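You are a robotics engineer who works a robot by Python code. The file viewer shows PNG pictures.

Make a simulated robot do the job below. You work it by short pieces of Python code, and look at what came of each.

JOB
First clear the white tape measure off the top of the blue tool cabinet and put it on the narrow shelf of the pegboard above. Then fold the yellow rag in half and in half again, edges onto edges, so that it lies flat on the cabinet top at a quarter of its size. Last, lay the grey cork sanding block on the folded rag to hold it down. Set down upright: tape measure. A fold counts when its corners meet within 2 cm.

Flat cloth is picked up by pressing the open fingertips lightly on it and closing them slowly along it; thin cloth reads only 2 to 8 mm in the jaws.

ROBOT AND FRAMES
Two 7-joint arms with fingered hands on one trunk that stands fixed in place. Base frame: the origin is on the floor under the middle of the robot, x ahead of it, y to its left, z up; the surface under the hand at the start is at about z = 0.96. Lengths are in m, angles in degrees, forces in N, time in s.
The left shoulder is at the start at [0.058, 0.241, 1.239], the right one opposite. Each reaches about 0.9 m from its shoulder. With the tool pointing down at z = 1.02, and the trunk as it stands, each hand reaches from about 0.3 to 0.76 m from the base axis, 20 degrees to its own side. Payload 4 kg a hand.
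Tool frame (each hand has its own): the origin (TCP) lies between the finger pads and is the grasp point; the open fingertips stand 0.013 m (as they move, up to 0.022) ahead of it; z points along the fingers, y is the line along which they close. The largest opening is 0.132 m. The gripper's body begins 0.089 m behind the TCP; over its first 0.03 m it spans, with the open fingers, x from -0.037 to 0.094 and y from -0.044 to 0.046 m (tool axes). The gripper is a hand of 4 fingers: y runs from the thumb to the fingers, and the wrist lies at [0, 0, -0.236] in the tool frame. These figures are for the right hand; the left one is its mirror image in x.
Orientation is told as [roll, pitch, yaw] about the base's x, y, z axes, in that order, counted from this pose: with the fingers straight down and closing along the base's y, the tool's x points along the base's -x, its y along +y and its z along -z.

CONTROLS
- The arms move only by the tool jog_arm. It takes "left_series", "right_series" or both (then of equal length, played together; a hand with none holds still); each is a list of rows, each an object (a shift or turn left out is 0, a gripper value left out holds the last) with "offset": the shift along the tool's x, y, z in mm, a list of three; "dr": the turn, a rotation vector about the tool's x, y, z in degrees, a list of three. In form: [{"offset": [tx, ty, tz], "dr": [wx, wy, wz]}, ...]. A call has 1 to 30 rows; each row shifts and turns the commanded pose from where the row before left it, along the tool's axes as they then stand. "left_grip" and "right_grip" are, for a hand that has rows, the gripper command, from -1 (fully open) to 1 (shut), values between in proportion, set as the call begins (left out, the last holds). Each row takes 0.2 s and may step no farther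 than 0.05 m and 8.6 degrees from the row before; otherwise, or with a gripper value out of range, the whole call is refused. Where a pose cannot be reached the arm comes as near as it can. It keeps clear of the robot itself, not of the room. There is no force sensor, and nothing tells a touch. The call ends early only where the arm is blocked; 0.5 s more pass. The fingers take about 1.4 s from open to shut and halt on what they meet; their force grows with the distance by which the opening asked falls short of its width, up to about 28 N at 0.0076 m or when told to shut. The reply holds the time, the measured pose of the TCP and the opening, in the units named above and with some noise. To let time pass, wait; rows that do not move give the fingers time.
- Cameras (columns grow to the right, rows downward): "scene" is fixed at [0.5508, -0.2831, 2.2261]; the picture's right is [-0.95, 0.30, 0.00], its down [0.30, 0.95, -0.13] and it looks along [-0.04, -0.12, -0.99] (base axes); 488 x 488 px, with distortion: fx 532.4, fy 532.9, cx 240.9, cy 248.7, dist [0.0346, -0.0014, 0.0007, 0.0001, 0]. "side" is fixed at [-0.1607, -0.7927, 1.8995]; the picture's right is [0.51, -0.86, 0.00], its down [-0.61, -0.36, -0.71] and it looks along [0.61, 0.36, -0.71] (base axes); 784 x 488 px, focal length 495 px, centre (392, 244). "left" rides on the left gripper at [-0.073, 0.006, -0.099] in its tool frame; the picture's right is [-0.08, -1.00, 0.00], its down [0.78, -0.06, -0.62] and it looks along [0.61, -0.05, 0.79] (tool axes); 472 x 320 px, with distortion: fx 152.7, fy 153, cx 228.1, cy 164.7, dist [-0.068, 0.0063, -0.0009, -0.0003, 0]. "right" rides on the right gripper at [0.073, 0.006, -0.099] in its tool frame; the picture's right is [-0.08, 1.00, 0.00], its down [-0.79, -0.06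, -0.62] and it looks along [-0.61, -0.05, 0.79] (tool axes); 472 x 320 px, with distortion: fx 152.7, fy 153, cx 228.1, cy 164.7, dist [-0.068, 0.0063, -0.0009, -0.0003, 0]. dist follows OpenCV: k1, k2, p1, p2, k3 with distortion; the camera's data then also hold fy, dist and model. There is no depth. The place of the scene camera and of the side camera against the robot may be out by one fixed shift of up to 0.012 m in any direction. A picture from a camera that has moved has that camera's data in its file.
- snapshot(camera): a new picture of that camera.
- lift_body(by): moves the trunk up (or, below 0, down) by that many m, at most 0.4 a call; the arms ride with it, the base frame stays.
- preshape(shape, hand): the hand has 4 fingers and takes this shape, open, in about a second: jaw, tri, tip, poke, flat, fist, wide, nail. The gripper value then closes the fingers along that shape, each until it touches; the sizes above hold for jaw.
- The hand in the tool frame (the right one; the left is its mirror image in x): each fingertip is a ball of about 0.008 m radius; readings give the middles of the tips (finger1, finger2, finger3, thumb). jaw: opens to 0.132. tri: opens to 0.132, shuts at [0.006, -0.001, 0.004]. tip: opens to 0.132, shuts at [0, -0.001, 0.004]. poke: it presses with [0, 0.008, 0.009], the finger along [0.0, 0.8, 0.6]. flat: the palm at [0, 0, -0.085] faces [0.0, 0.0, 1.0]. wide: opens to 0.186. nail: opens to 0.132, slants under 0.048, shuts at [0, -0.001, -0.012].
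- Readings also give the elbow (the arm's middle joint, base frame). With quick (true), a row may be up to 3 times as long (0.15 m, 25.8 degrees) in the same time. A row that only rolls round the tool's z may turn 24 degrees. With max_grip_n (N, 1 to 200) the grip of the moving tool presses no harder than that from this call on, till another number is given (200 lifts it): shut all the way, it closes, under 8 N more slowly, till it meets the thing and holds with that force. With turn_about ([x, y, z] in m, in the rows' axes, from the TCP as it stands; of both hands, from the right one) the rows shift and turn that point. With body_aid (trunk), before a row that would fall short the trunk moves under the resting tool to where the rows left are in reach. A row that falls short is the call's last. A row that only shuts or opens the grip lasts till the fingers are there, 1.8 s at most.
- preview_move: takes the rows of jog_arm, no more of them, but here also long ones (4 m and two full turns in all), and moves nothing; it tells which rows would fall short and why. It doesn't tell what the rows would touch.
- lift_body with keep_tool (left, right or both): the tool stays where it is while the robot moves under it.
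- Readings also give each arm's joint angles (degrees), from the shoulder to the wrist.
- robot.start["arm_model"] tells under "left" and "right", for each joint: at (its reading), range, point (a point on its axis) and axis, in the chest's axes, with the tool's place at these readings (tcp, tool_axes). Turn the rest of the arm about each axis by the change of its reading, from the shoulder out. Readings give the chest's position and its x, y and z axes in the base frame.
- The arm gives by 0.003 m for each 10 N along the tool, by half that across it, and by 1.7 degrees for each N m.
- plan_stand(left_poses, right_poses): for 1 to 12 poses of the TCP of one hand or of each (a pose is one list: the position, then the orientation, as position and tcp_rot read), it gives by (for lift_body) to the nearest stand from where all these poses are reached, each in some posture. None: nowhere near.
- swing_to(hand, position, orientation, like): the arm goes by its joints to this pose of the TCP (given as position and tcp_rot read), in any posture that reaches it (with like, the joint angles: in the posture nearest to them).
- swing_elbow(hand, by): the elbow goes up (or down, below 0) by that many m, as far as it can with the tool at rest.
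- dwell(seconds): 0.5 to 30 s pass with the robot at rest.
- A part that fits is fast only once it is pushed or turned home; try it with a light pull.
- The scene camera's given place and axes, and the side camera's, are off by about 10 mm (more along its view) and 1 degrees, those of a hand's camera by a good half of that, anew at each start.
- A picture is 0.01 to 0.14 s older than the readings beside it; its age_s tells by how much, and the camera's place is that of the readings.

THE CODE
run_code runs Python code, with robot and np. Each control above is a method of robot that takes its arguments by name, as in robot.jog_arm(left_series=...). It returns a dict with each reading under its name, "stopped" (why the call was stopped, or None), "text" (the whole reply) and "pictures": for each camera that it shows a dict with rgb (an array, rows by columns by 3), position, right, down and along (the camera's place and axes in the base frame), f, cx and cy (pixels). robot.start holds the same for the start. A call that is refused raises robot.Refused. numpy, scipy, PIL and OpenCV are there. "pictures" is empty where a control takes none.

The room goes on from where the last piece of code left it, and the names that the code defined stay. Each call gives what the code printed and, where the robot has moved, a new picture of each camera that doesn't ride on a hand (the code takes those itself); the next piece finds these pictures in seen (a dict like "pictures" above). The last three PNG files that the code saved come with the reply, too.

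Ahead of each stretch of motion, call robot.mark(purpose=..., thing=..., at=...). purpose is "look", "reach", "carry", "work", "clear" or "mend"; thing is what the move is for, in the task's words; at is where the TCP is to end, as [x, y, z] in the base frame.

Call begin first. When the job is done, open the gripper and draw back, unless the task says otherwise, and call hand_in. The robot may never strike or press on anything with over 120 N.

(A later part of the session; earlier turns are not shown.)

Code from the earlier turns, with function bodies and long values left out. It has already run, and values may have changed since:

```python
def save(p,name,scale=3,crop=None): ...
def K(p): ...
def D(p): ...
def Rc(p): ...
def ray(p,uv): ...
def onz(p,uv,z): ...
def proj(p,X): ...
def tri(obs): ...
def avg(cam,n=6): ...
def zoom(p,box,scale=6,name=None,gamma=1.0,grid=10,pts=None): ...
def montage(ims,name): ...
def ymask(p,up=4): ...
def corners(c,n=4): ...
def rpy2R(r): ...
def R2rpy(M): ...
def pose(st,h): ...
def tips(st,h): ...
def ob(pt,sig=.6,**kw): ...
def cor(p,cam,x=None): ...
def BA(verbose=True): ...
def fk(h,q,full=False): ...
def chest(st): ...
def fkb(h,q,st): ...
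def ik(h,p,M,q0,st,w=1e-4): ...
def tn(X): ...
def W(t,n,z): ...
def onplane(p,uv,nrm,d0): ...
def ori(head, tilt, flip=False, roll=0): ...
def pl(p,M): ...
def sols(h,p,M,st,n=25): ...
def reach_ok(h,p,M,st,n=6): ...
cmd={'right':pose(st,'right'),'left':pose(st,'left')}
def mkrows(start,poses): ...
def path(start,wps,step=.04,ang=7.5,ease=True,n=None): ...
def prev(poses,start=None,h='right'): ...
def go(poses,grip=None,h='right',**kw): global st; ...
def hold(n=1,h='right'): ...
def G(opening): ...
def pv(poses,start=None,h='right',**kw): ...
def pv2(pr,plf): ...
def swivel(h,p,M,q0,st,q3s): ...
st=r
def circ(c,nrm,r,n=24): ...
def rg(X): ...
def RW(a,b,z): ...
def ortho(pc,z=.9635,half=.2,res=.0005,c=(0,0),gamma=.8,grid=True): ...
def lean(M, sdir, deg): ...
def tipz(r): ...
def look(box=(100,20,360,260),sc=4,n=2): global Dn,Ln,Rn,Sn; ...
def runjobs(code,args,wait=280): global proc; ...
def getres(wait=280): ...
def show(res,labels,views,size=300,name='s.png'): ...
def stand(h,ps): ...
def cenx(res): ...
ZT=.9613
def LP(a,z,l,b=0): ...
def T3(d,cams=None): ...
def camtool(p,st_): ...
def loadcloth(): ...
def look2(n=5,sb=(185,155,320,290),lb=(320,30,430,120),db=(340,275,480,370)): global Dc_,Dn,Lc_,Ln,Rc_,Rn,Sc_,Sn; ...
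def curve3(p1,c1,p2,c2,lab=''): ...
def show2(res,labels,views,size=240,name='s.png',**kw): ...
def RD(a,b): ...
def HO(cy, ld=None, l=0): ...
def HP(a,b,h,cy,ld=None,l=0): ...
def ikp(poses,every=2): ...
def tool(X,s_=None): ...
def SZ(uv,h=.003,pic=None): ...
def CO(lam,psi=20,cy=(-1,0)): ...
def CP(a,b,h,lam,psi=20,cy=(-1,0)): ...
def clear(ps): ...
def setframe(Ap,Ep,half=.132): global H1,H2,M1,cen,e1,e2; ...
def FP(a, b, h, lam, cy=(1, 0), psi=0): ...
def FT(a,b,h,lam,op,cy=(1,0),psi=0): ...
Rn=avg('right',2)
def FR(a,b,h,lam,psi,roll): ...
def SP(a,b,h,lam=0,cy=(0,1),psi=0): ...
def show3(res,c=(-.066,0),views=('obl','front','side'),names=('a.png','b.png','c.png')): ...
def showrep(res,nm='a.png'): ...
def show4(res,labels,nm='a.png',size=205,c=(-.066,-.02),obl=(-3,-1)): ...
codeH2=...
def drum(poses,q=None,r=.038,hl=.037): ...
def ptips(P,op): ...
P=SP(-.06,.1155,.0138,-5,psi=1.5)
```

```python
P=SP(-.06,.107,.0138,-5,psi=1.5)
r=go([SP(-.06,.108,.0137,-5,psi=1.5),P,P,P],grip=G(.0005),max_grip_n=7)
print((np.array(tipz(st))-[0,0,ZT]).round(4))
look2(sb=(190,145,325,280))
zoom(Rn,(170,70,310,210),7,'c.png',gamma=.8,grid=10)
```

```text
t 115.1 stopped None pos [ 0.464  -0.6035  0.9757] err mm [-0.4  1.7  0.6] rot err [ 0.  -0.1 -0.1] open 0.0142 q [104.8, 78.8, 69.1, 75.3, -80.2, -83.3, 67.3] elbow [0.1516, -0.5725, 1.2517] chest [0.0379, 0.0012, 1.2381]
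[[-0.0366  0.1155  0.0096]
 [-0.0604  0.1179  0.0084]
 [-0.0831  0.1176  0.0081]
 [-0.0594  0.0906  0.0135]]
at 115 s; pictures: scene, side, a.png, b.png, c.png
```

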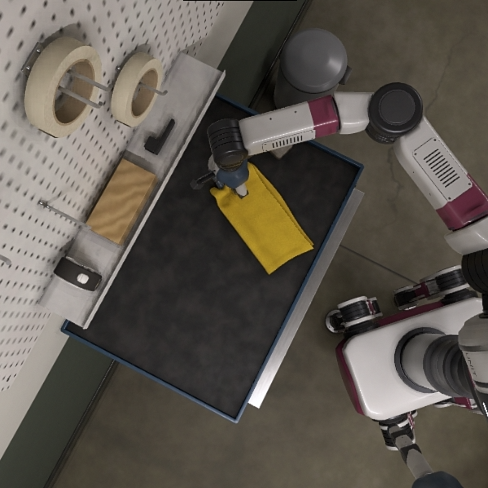

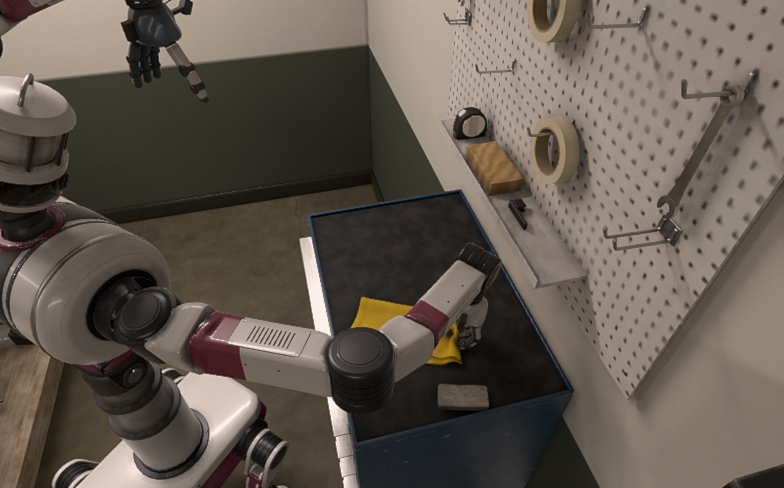

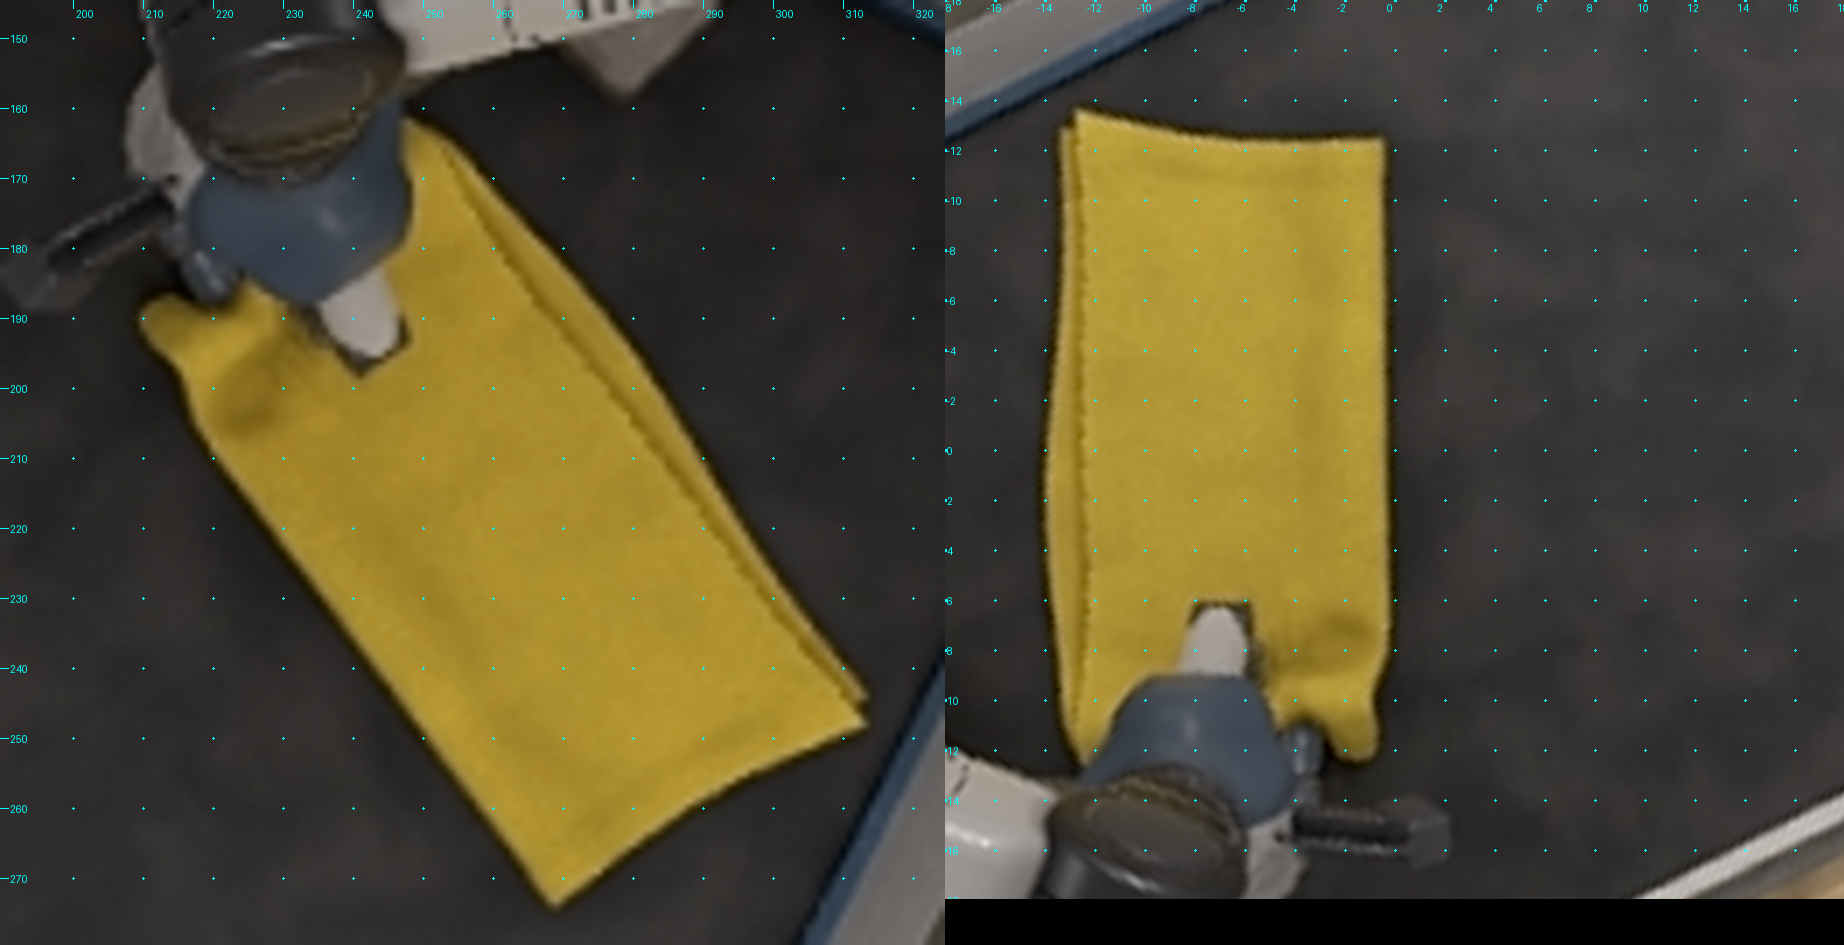

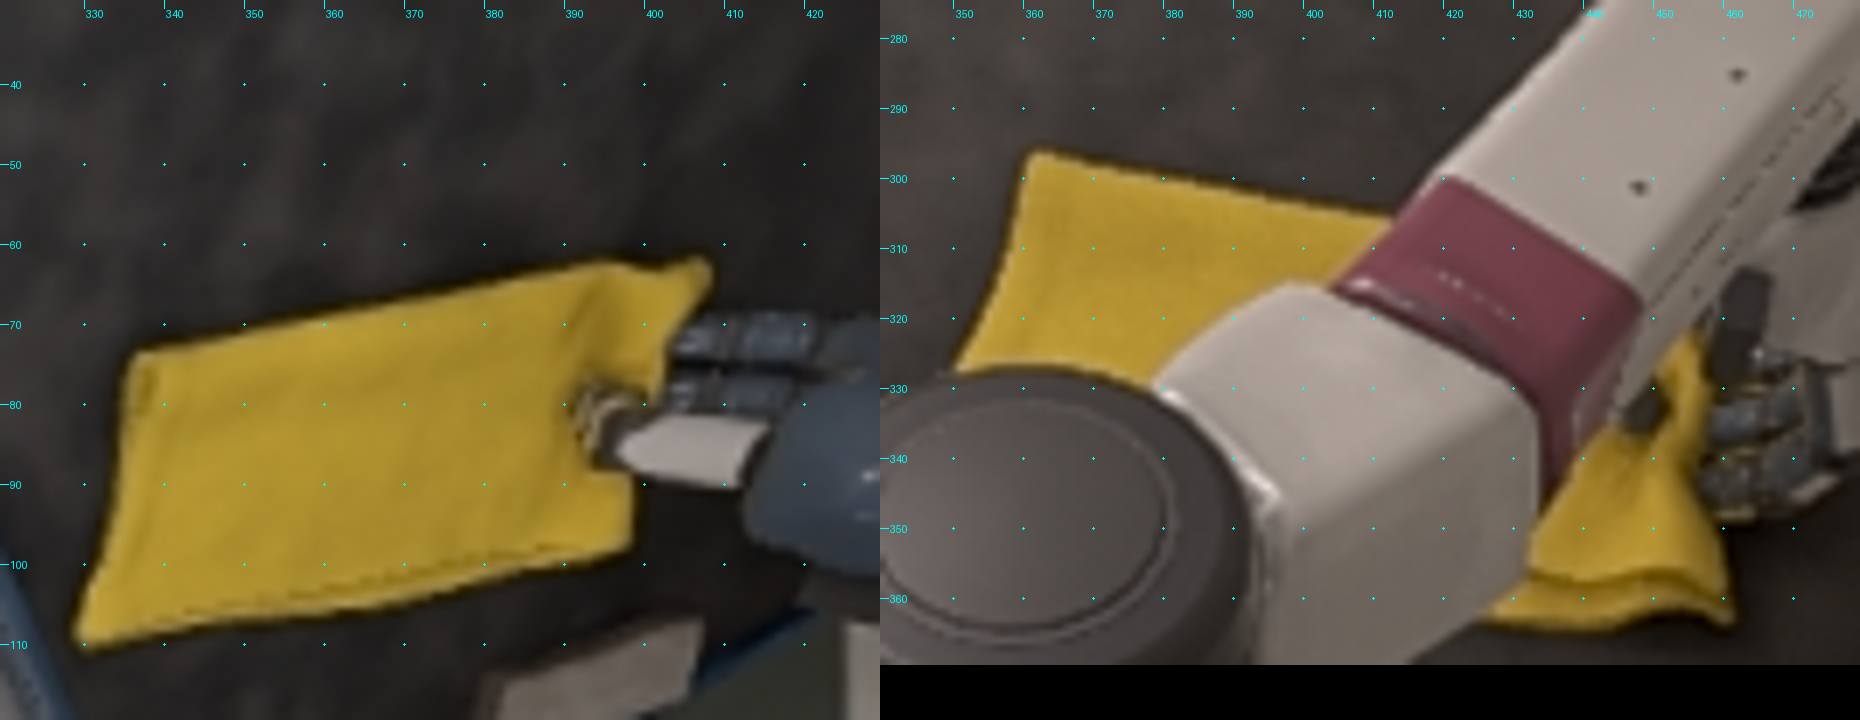

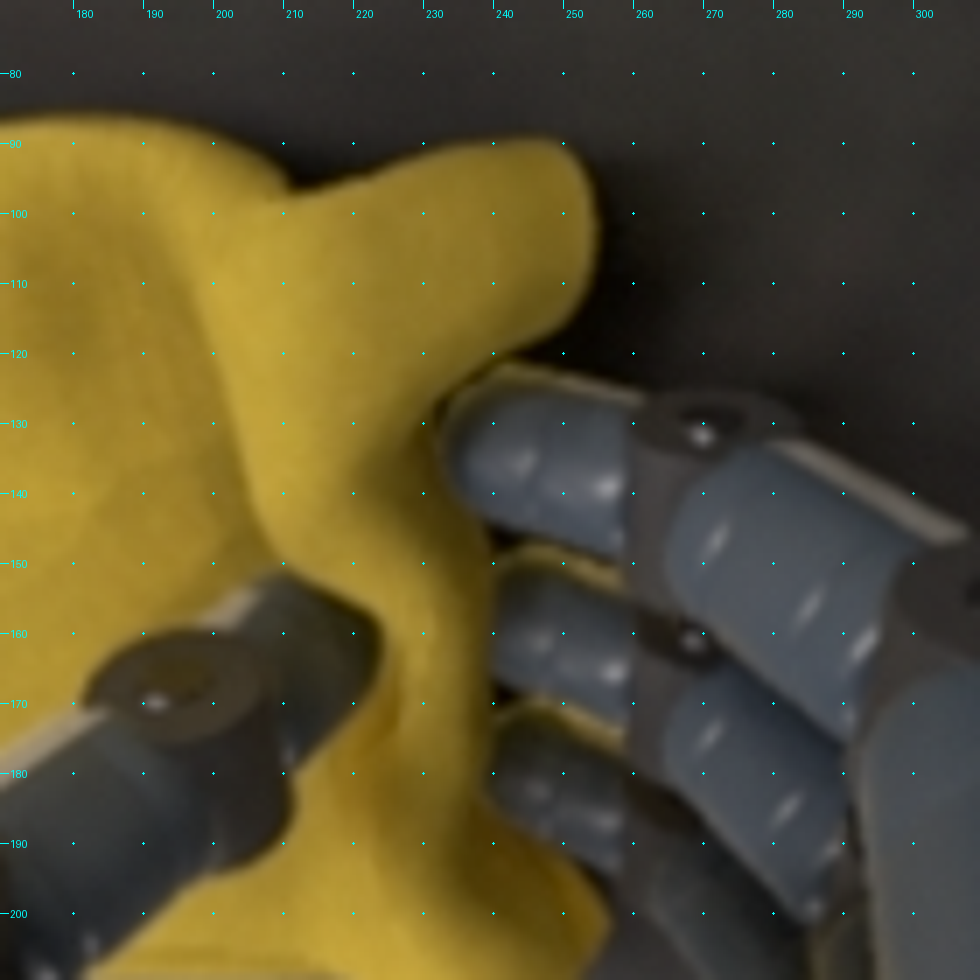

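```python
Pend=SP(-.06,-.10,.038,43)
robot.mark(purpose='work',thing='yellow rag: second fold, far end onto near end',at=[float(x) for x in Pend[0]])
P=cmd['right']
ps=[P,P]+path(P,[SP(-.06,.103,.032,-3,psi=1),SP(-.06,.086,.062,2,psi=0)],step=.012,ang=4)
print(len(ps),drum(ps)[0])
r=go(ps,grip=G(.0005),max_grip_n=10)
print((np.array(tipz(st))-[0,0,ZT]).round(4))
look2(sb=(190,145,325,280))
zoom(Rn,(90,40,330,240),5,'c.png',gamma=.8,grid=10)
```

```text
9 [0.018 0.018 0.016 0.016 0.019 0.026 0.035 0.042 0.046]
t 117.4 stopped None pos [ 0.457  -0.585   1.0243] err mm [-1.   0.2  1. ] rot err [0.2 0.4 0. ] open 0.0104 q [111.9, 81.1, 70.3, 86.7, -88.7, -90.2, 77.0] elbow [0.1381, -0.5749, 1.2569] chest [0.0381, 0.001, 1.2381]
[[-0.0378  0.0937  0.0594]
 [-0.0615  0.0988  0.0585]
 [-0.0837  0.0948  0.0596]
 [-0.0604  0.0737  0.0609]]
at 118 s; pictures: scene, side, a.png, b.png, c.png
```

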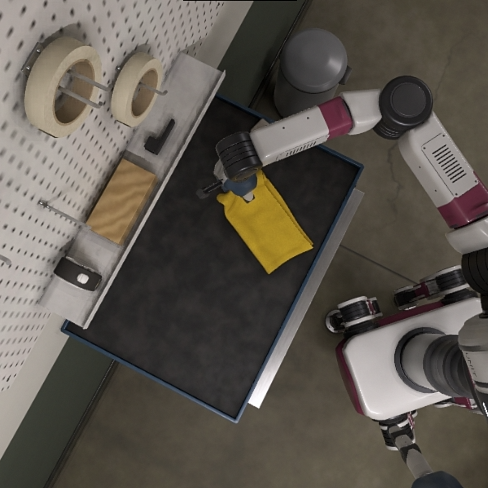

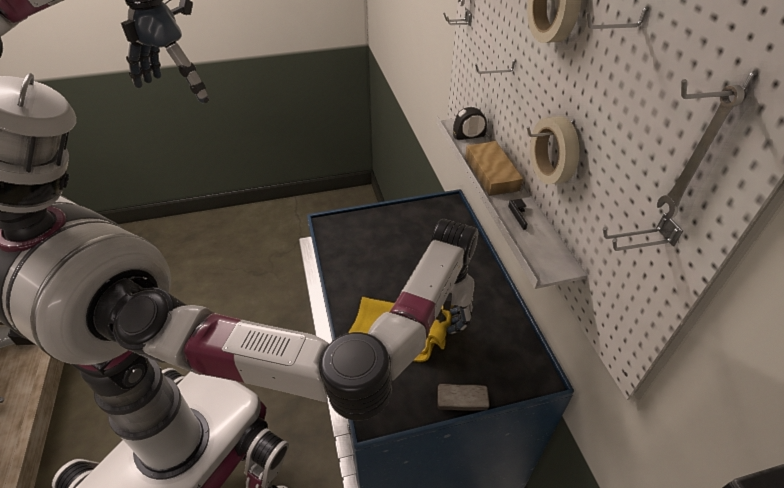

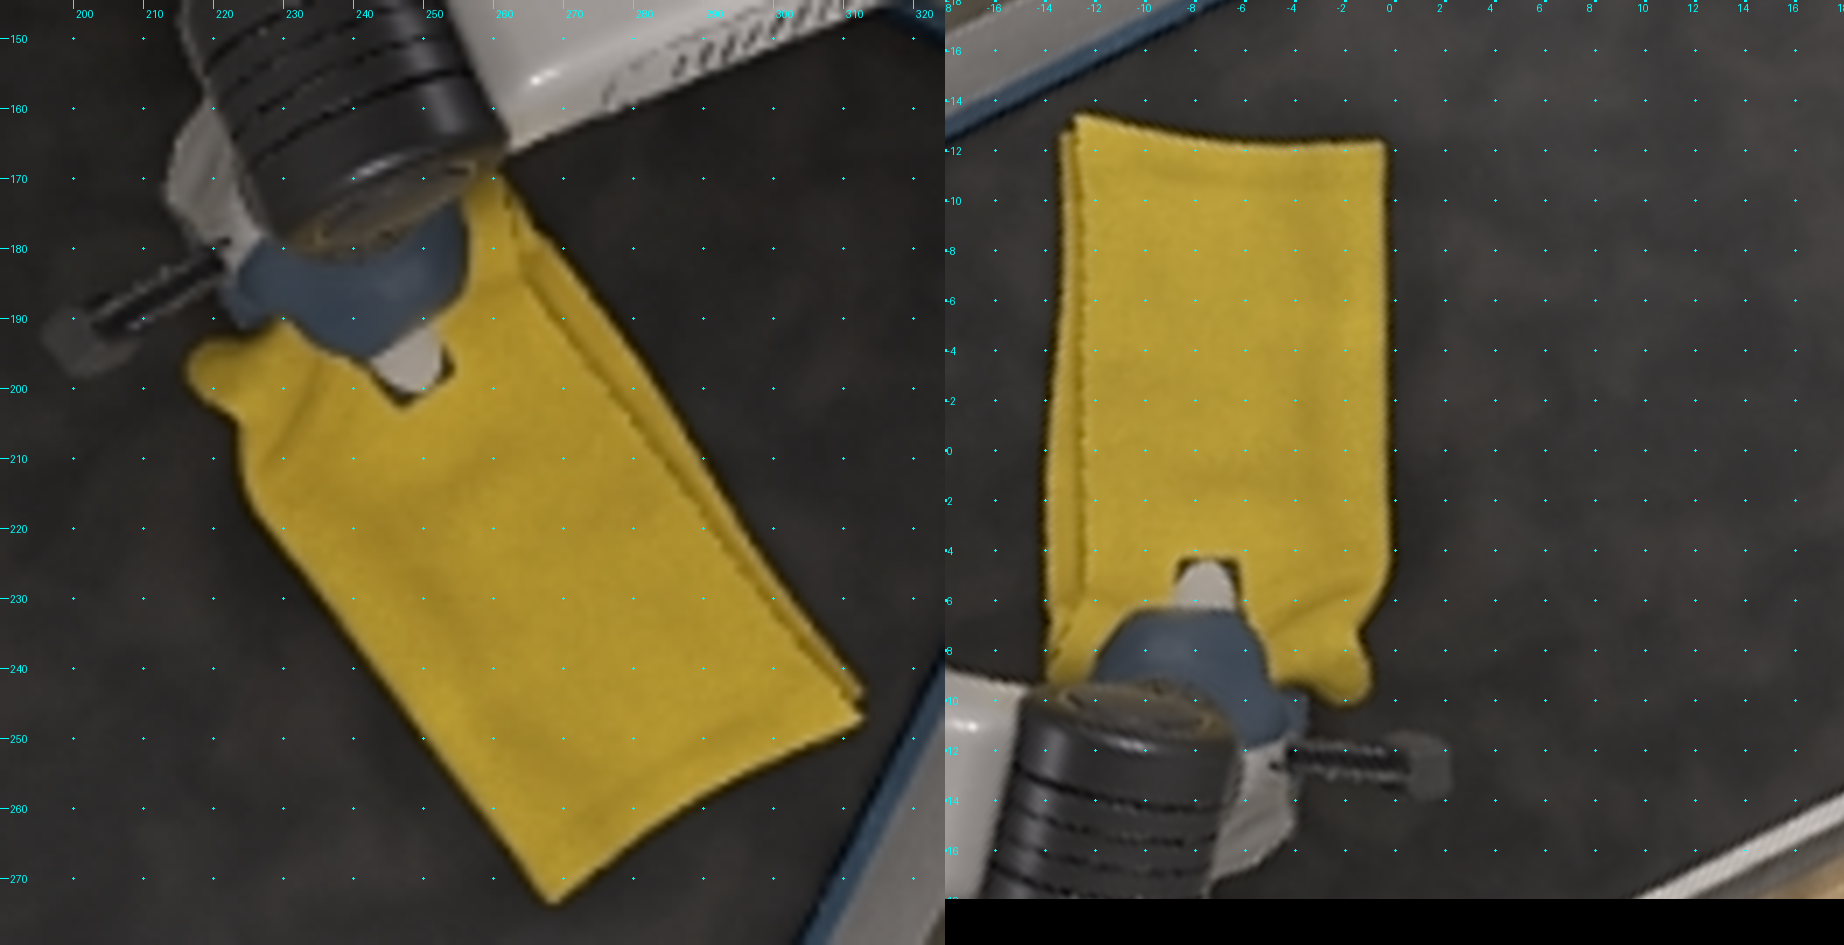

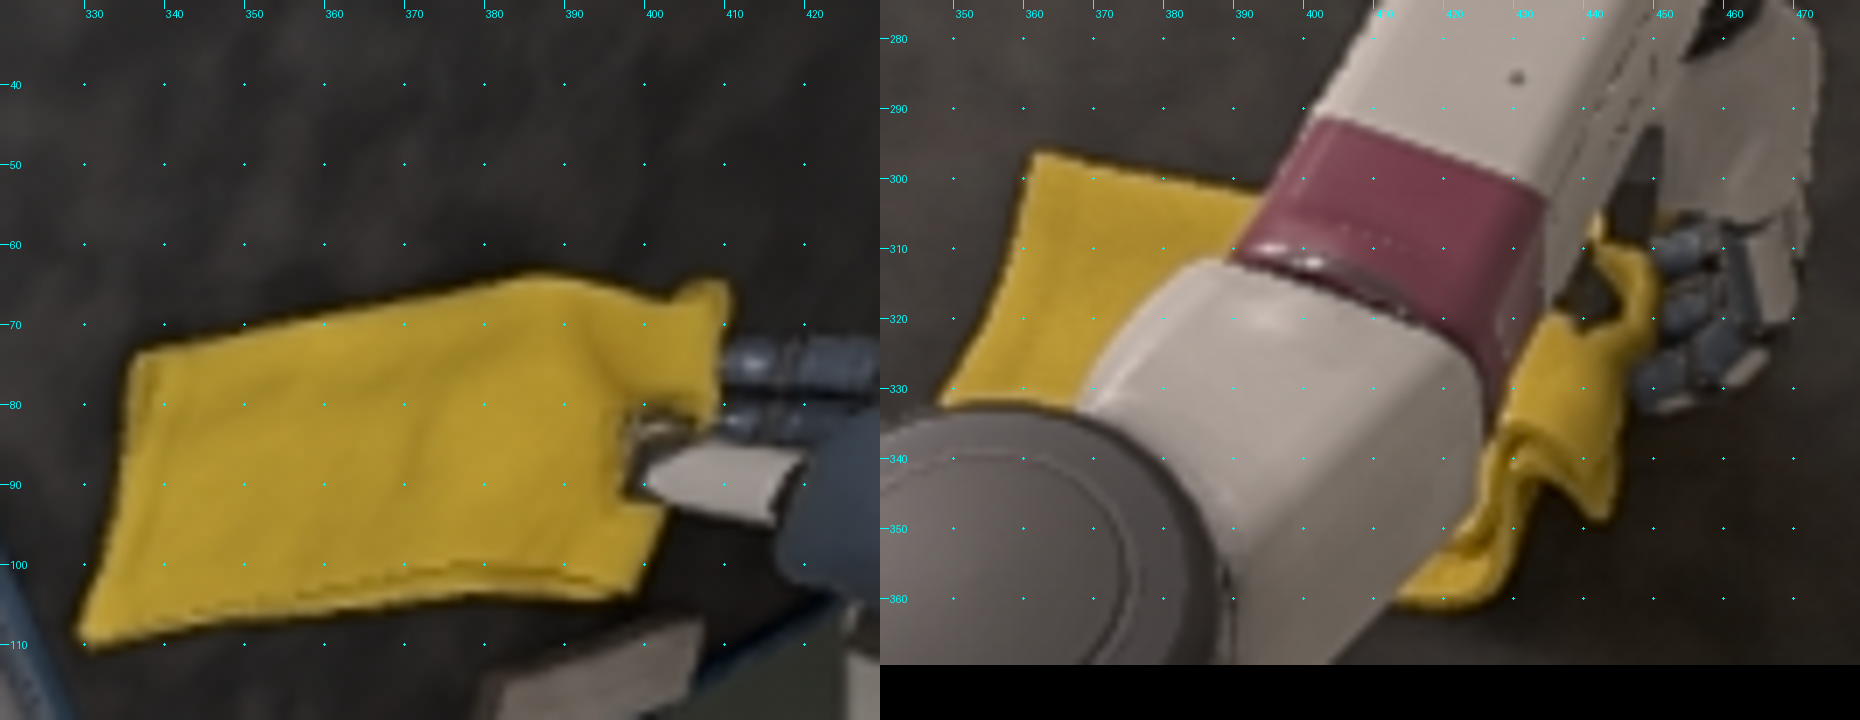

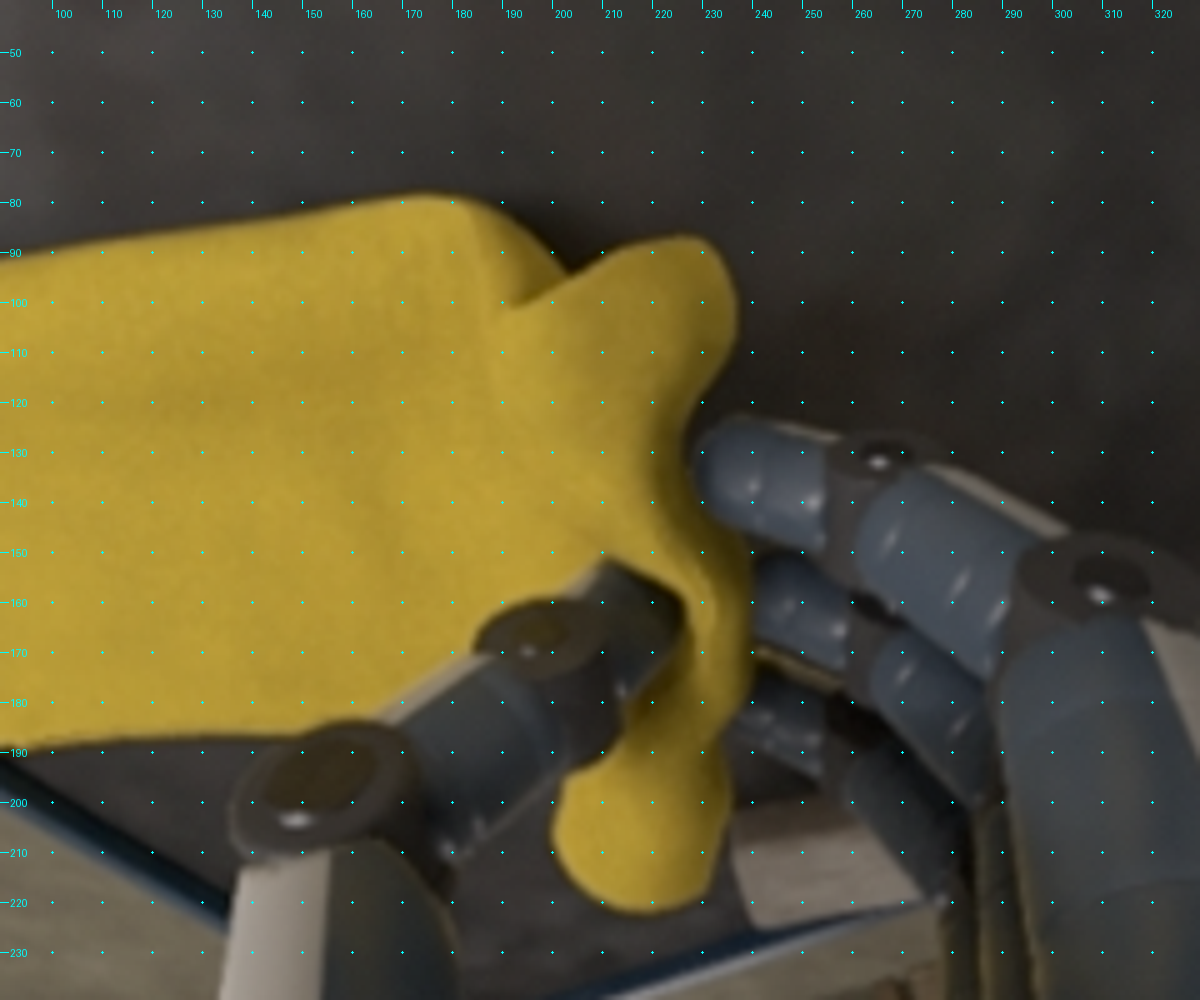

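```python
ps=path(cmd['right'],[SP(-.06,.048,.101,10),SP(-.06,.010,.120,17)],step=.016,ang=4)
print(len(ps),pv(ps))
r=go(ps)
print((np.array(tipz(st))-[0,0,ZT]).round(4))
look2(sb=(190,145,325,280))
zoom(Rn,(90,40,330,240),5,'c.png',gamma=.8,grid=10)
```

```text
9 every row is in reach
t 119.8 stopped None pos [ 0.4328 -0.5127  1.0822] err mm [-1.8  0.2  0.9] rot err [ 0.   0.3 -0.2] open 0.0078 q [119.2, 82.7, 72.2, 112.9, -100.0, -100.8, 99.5] elbow [0.1246, -0.5814, 1.2636] chest [0.038, 0.001, 1.2381]
[[-0.0389  0.0161  0.1189]
 [-0.0615  0.023   0.1184]
 [-0.0846  0.0181  0.1195]
 [-0.0622 -0.0009  0.1155]]
at 120 s; pictures: scene, side, a.png, b.png, c.png
```

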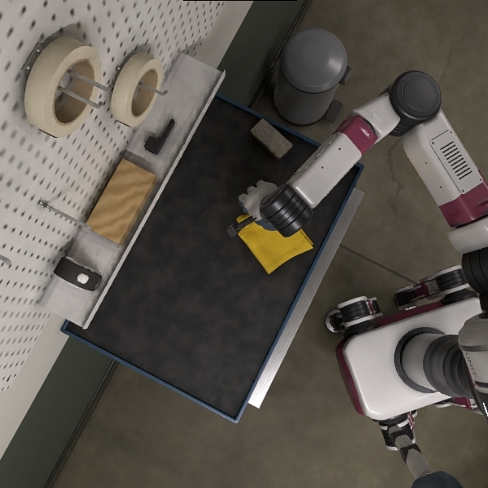

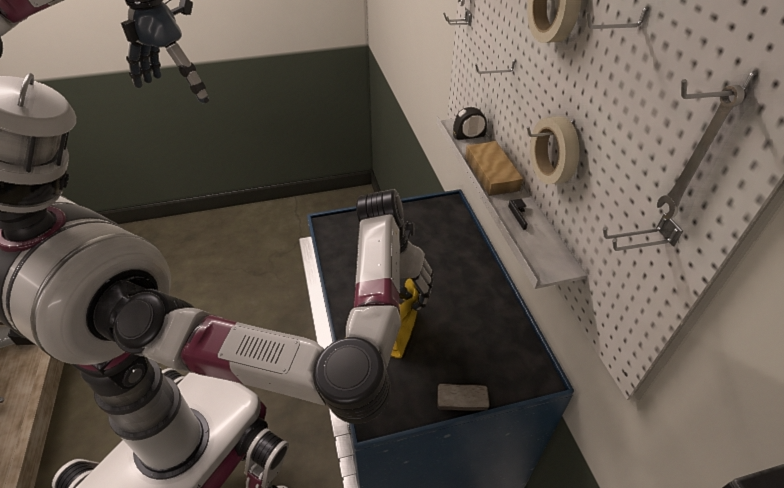

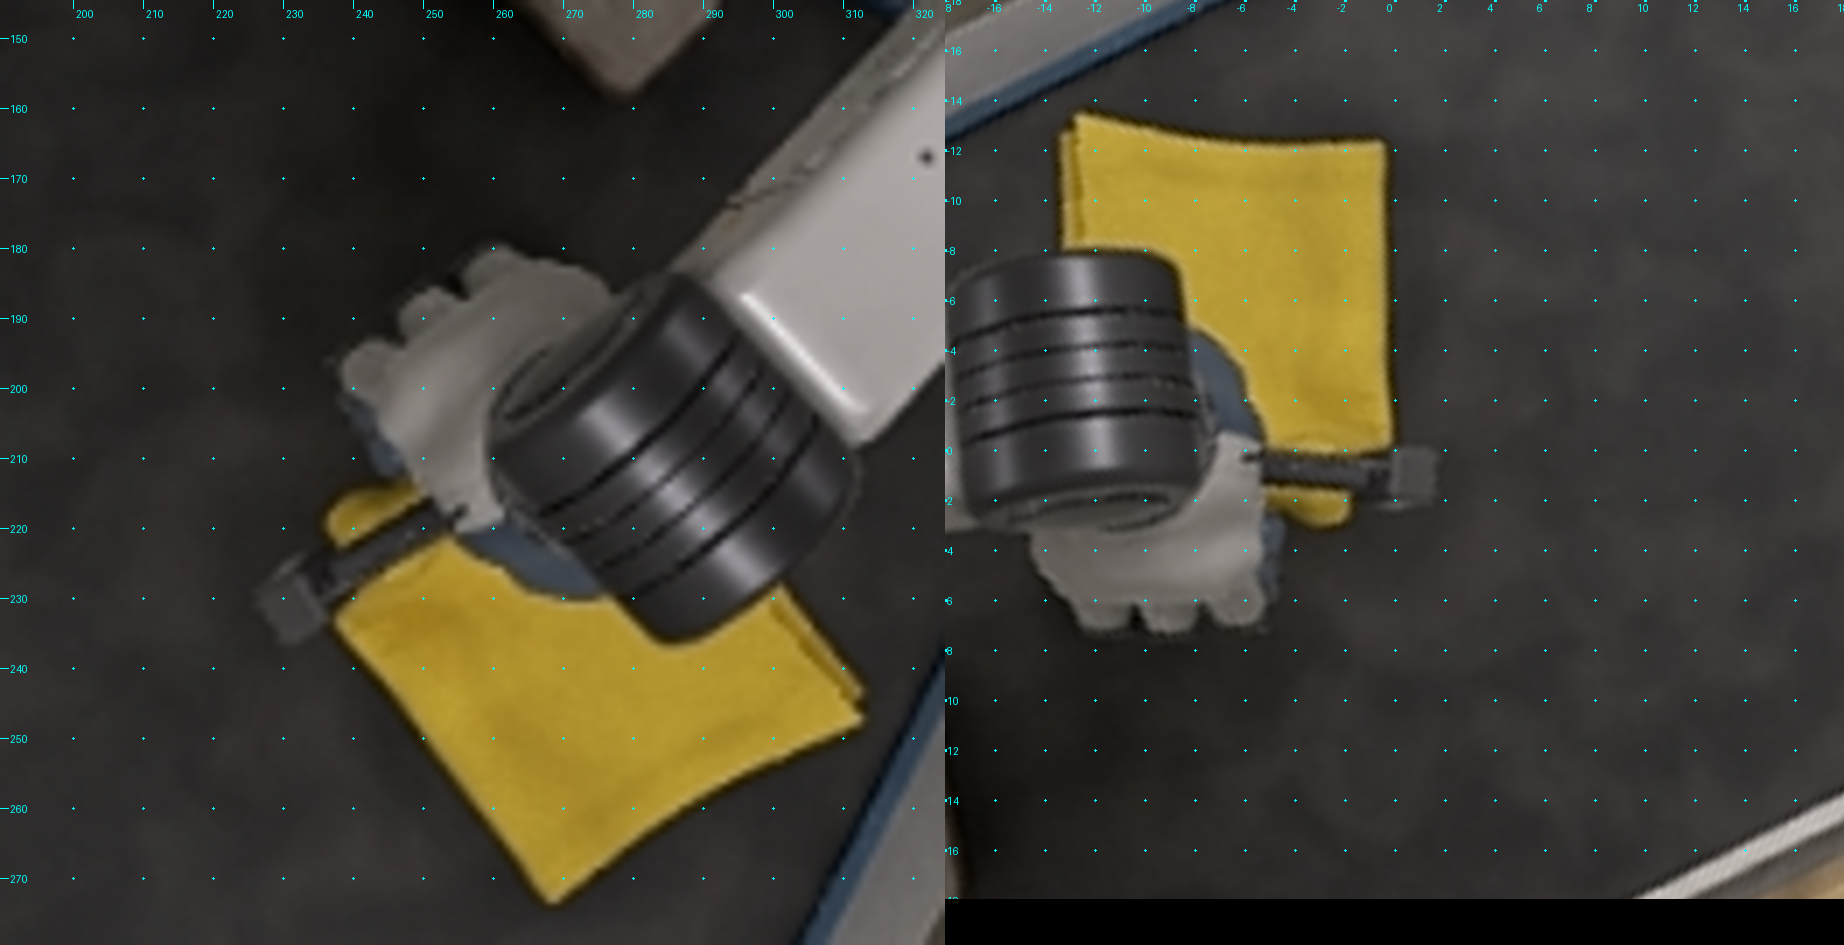

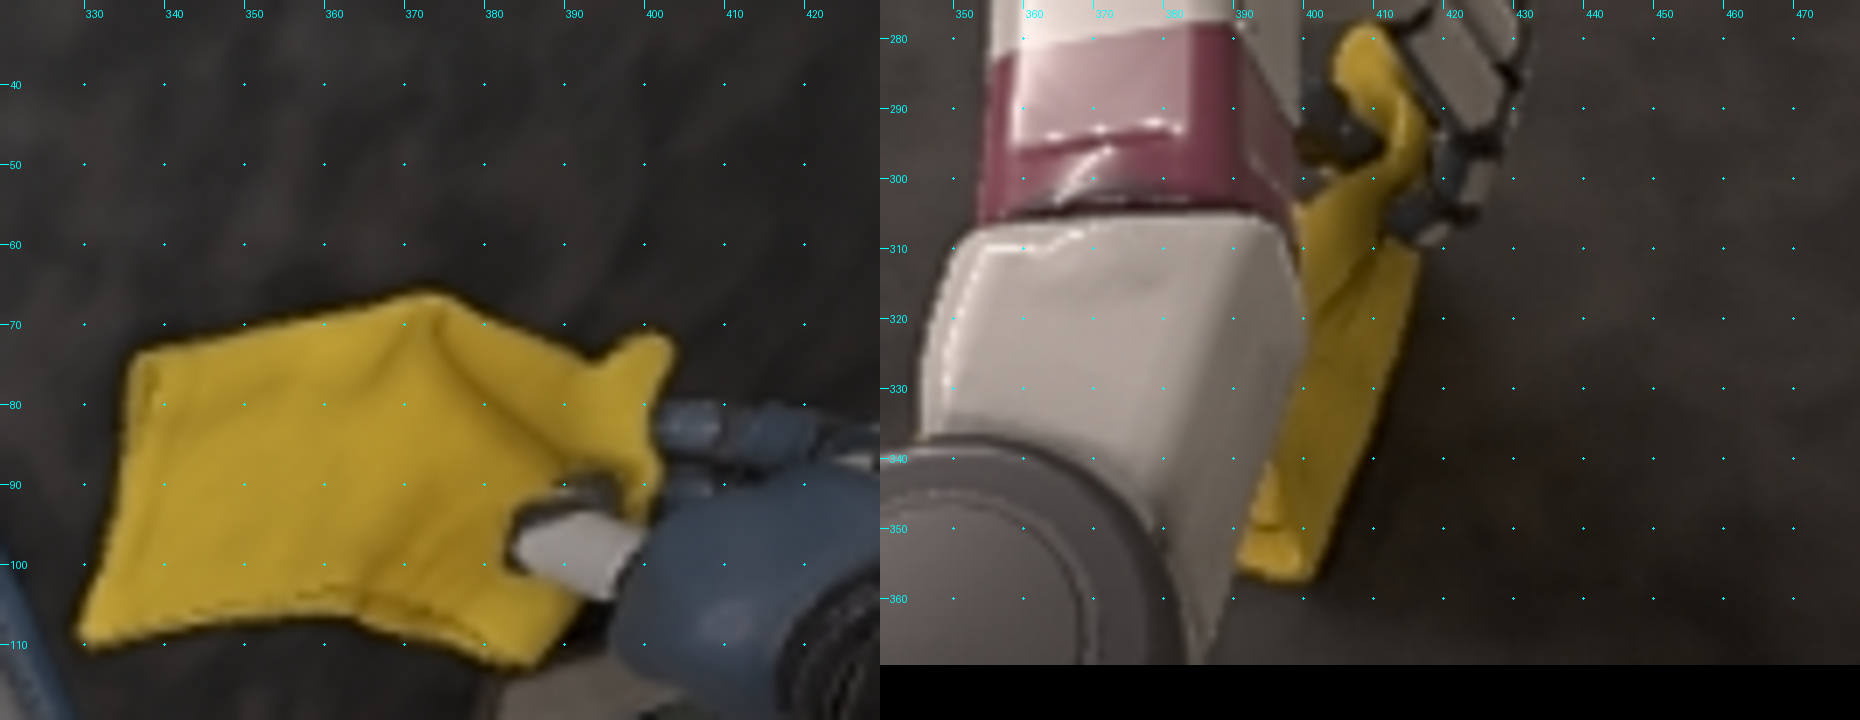

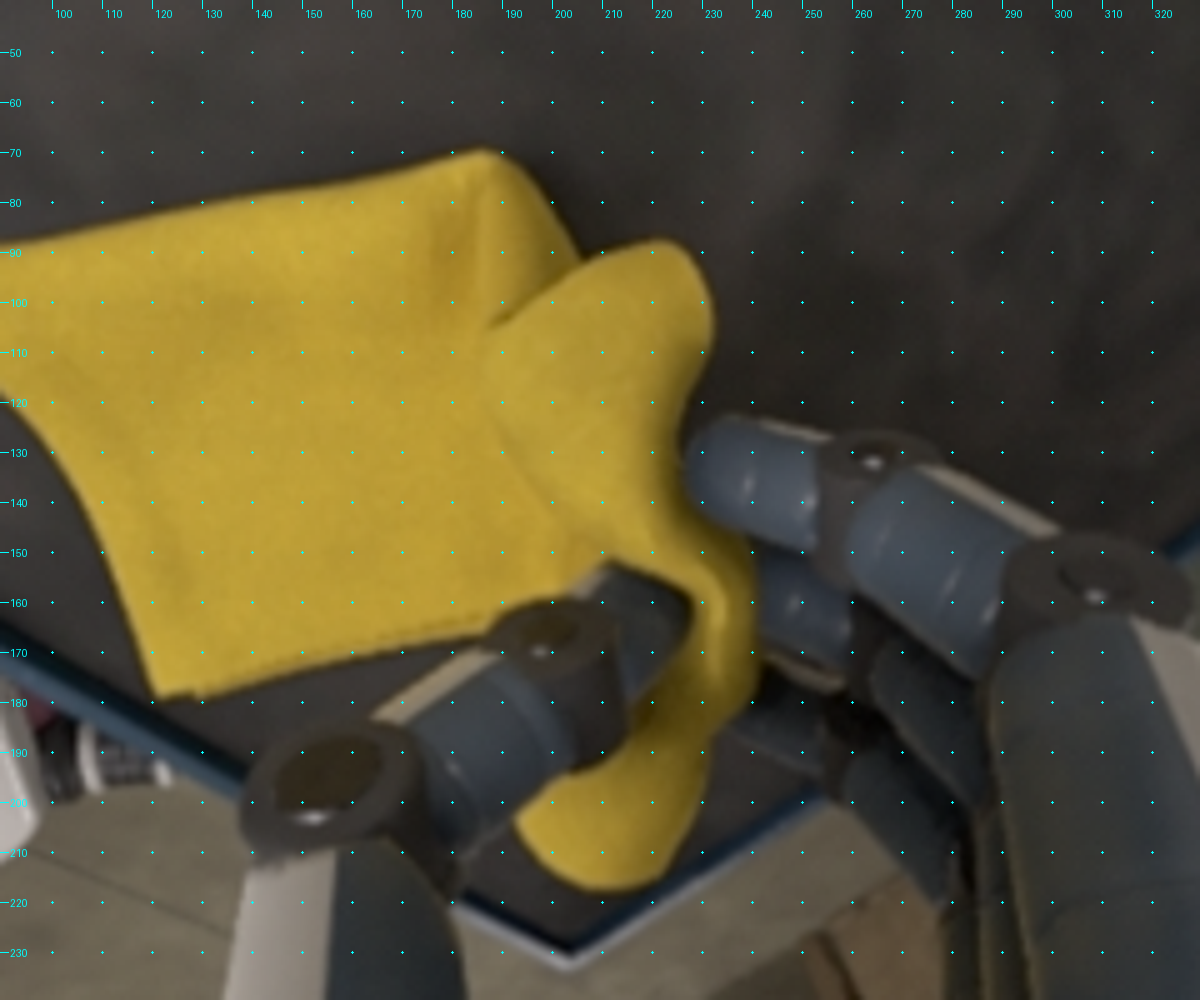

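```python
cams=(Sc_,Lc_,Dc_,Rc_)
o=T3({'kink':(None,(373.5,66.3),None,(186.5,69.8)),
      'kinkS':((237,232.5),(373.5,66.3),None,(186.5,69.8)),
      'F2':((236.5,218),(402.5,72),None,(226,88)),
      'CE':(None,(385.5,112.5),None,(205,215)),
      'openfold':(None,(364,106),(400,357),None),
      'F1':((268.5,273.5),(336,73.5),None,None),'B':((313,247),(329.5,109.5),None,(121,179))},cams)
montage([zoom(Ln,(340,50,420,125),12,gamma=.9),zoom(Dn,(380,270,440,365),10,gamma=.7)],'b.png')
```

```text
kink [-0.0024 -0.0077  0.0184] [[-0.2, 0.7], [-0.0, -2.1]]
kinkS [-0.0025 -0.0044  0.0151] [[1.1, 1.0], [-0.0, 0.5], [2.7, -2.5]]
F2 [-0.0097  0.0117  0.1104] [[0.4, 0.8], [-0.3, 0.4], [3.6, -1.5]]
CE [-0.1144 -0.023   0.1299] [[-1.1, -0.9], [3.0, 3.5]]
openfold [-0.1406 -0.0004  0.0093] [[-0.6, 0.4], [0.8, -0.5]]
F1 [-0.0063 -0.1223 -0.0021] [[-0.2, 0.1], [-0.1, 0.2]]
B [-0.1281 -0.1346  0.0117] [[0.2, 0.3], [0.3, 0.3], [-0.1, -1.0]]
at 120 s; pictures: b.png
```

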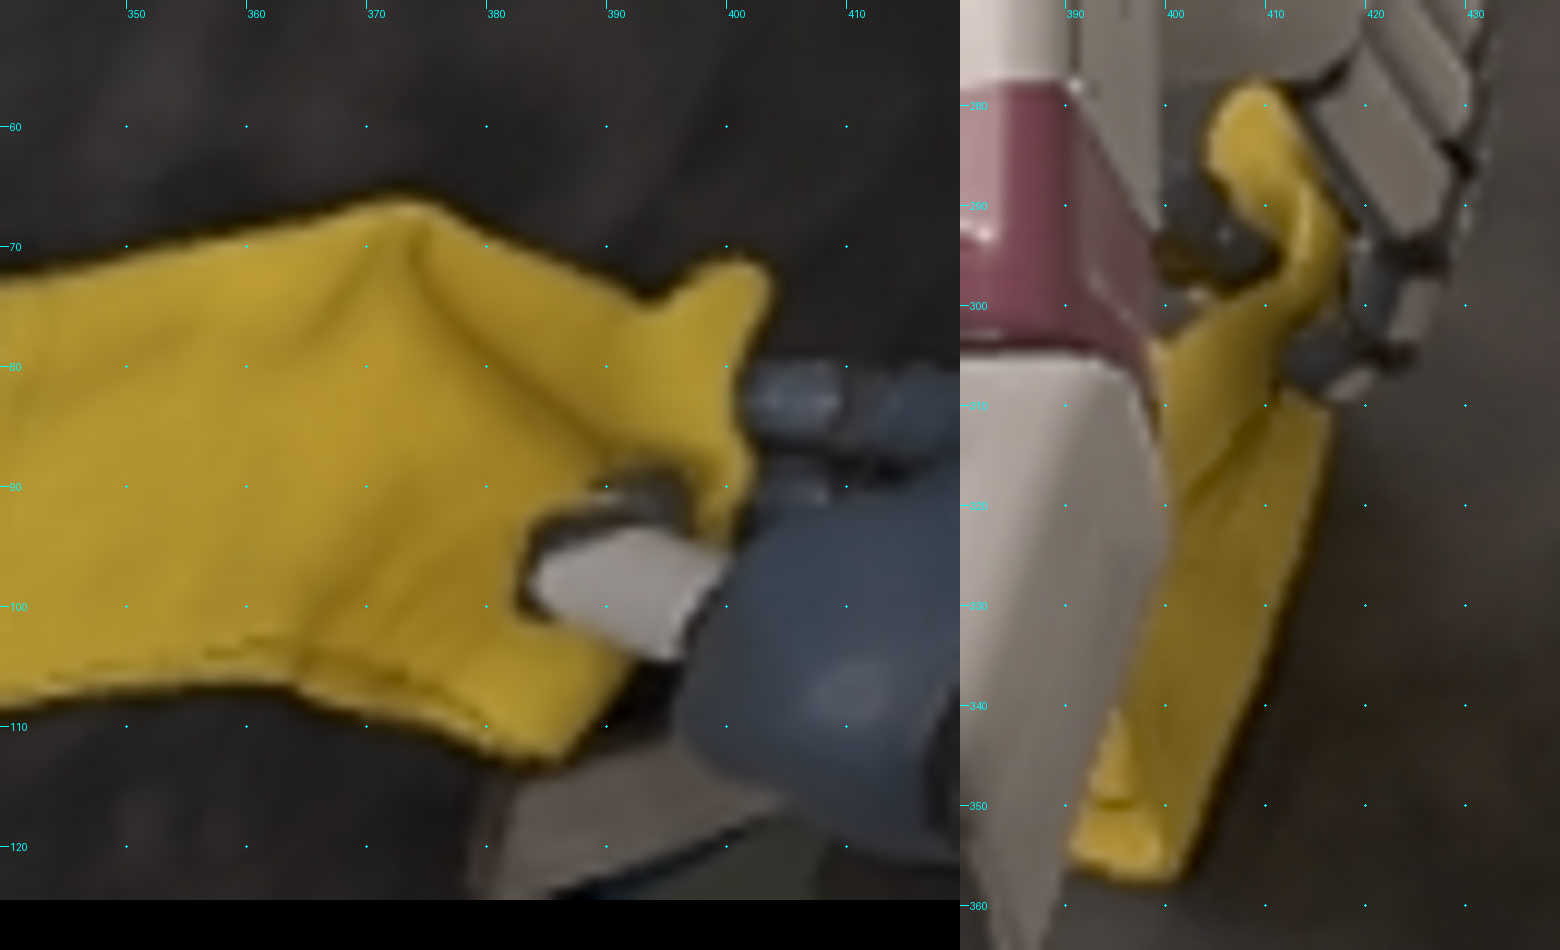

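```python
ps=path(cmd['right'],[SP(-.06,-.038,.104,30),SP(-.06,-.070,.078,39)],step=.016,ang=4.5)
print(len(ps),pv(ps))
r=go(ps)
print((np.array(tipz(st))-[0,0,ZT]).round(4))
look2(sb=(215,175,335,295),lb=(315,50,405,135),db=(330,265,450,375))
zoom(Rn,(90,40,330,240),5,'c.png',gamma=.8,grid=10)
```

```text
8 every row is in reach
t 121.9 stopped None pos [ 0.4099 -0.4369  1.0384] err mm [-0.  -0.1 -0.9] rot err [-0.1  0.1 -0.1] open 0.0083 q [108.5, 71.5, 67.7, 134.7, -119.2, -109.2, 131.6] elbow [0.1902, -0.5599, 1.2671] chest [0.0388, -0.0001, 1.2385]
[[-0.0373 -0.0628  0.0779]
 [-0.0599 -0.0552  0.0811]
 [-0.083  -0.0611  0.0791]
 [-0.0599 -0.0777  0.0699]]
at 122 s; pictures: scene, side, a.png, b.png, c.png
```

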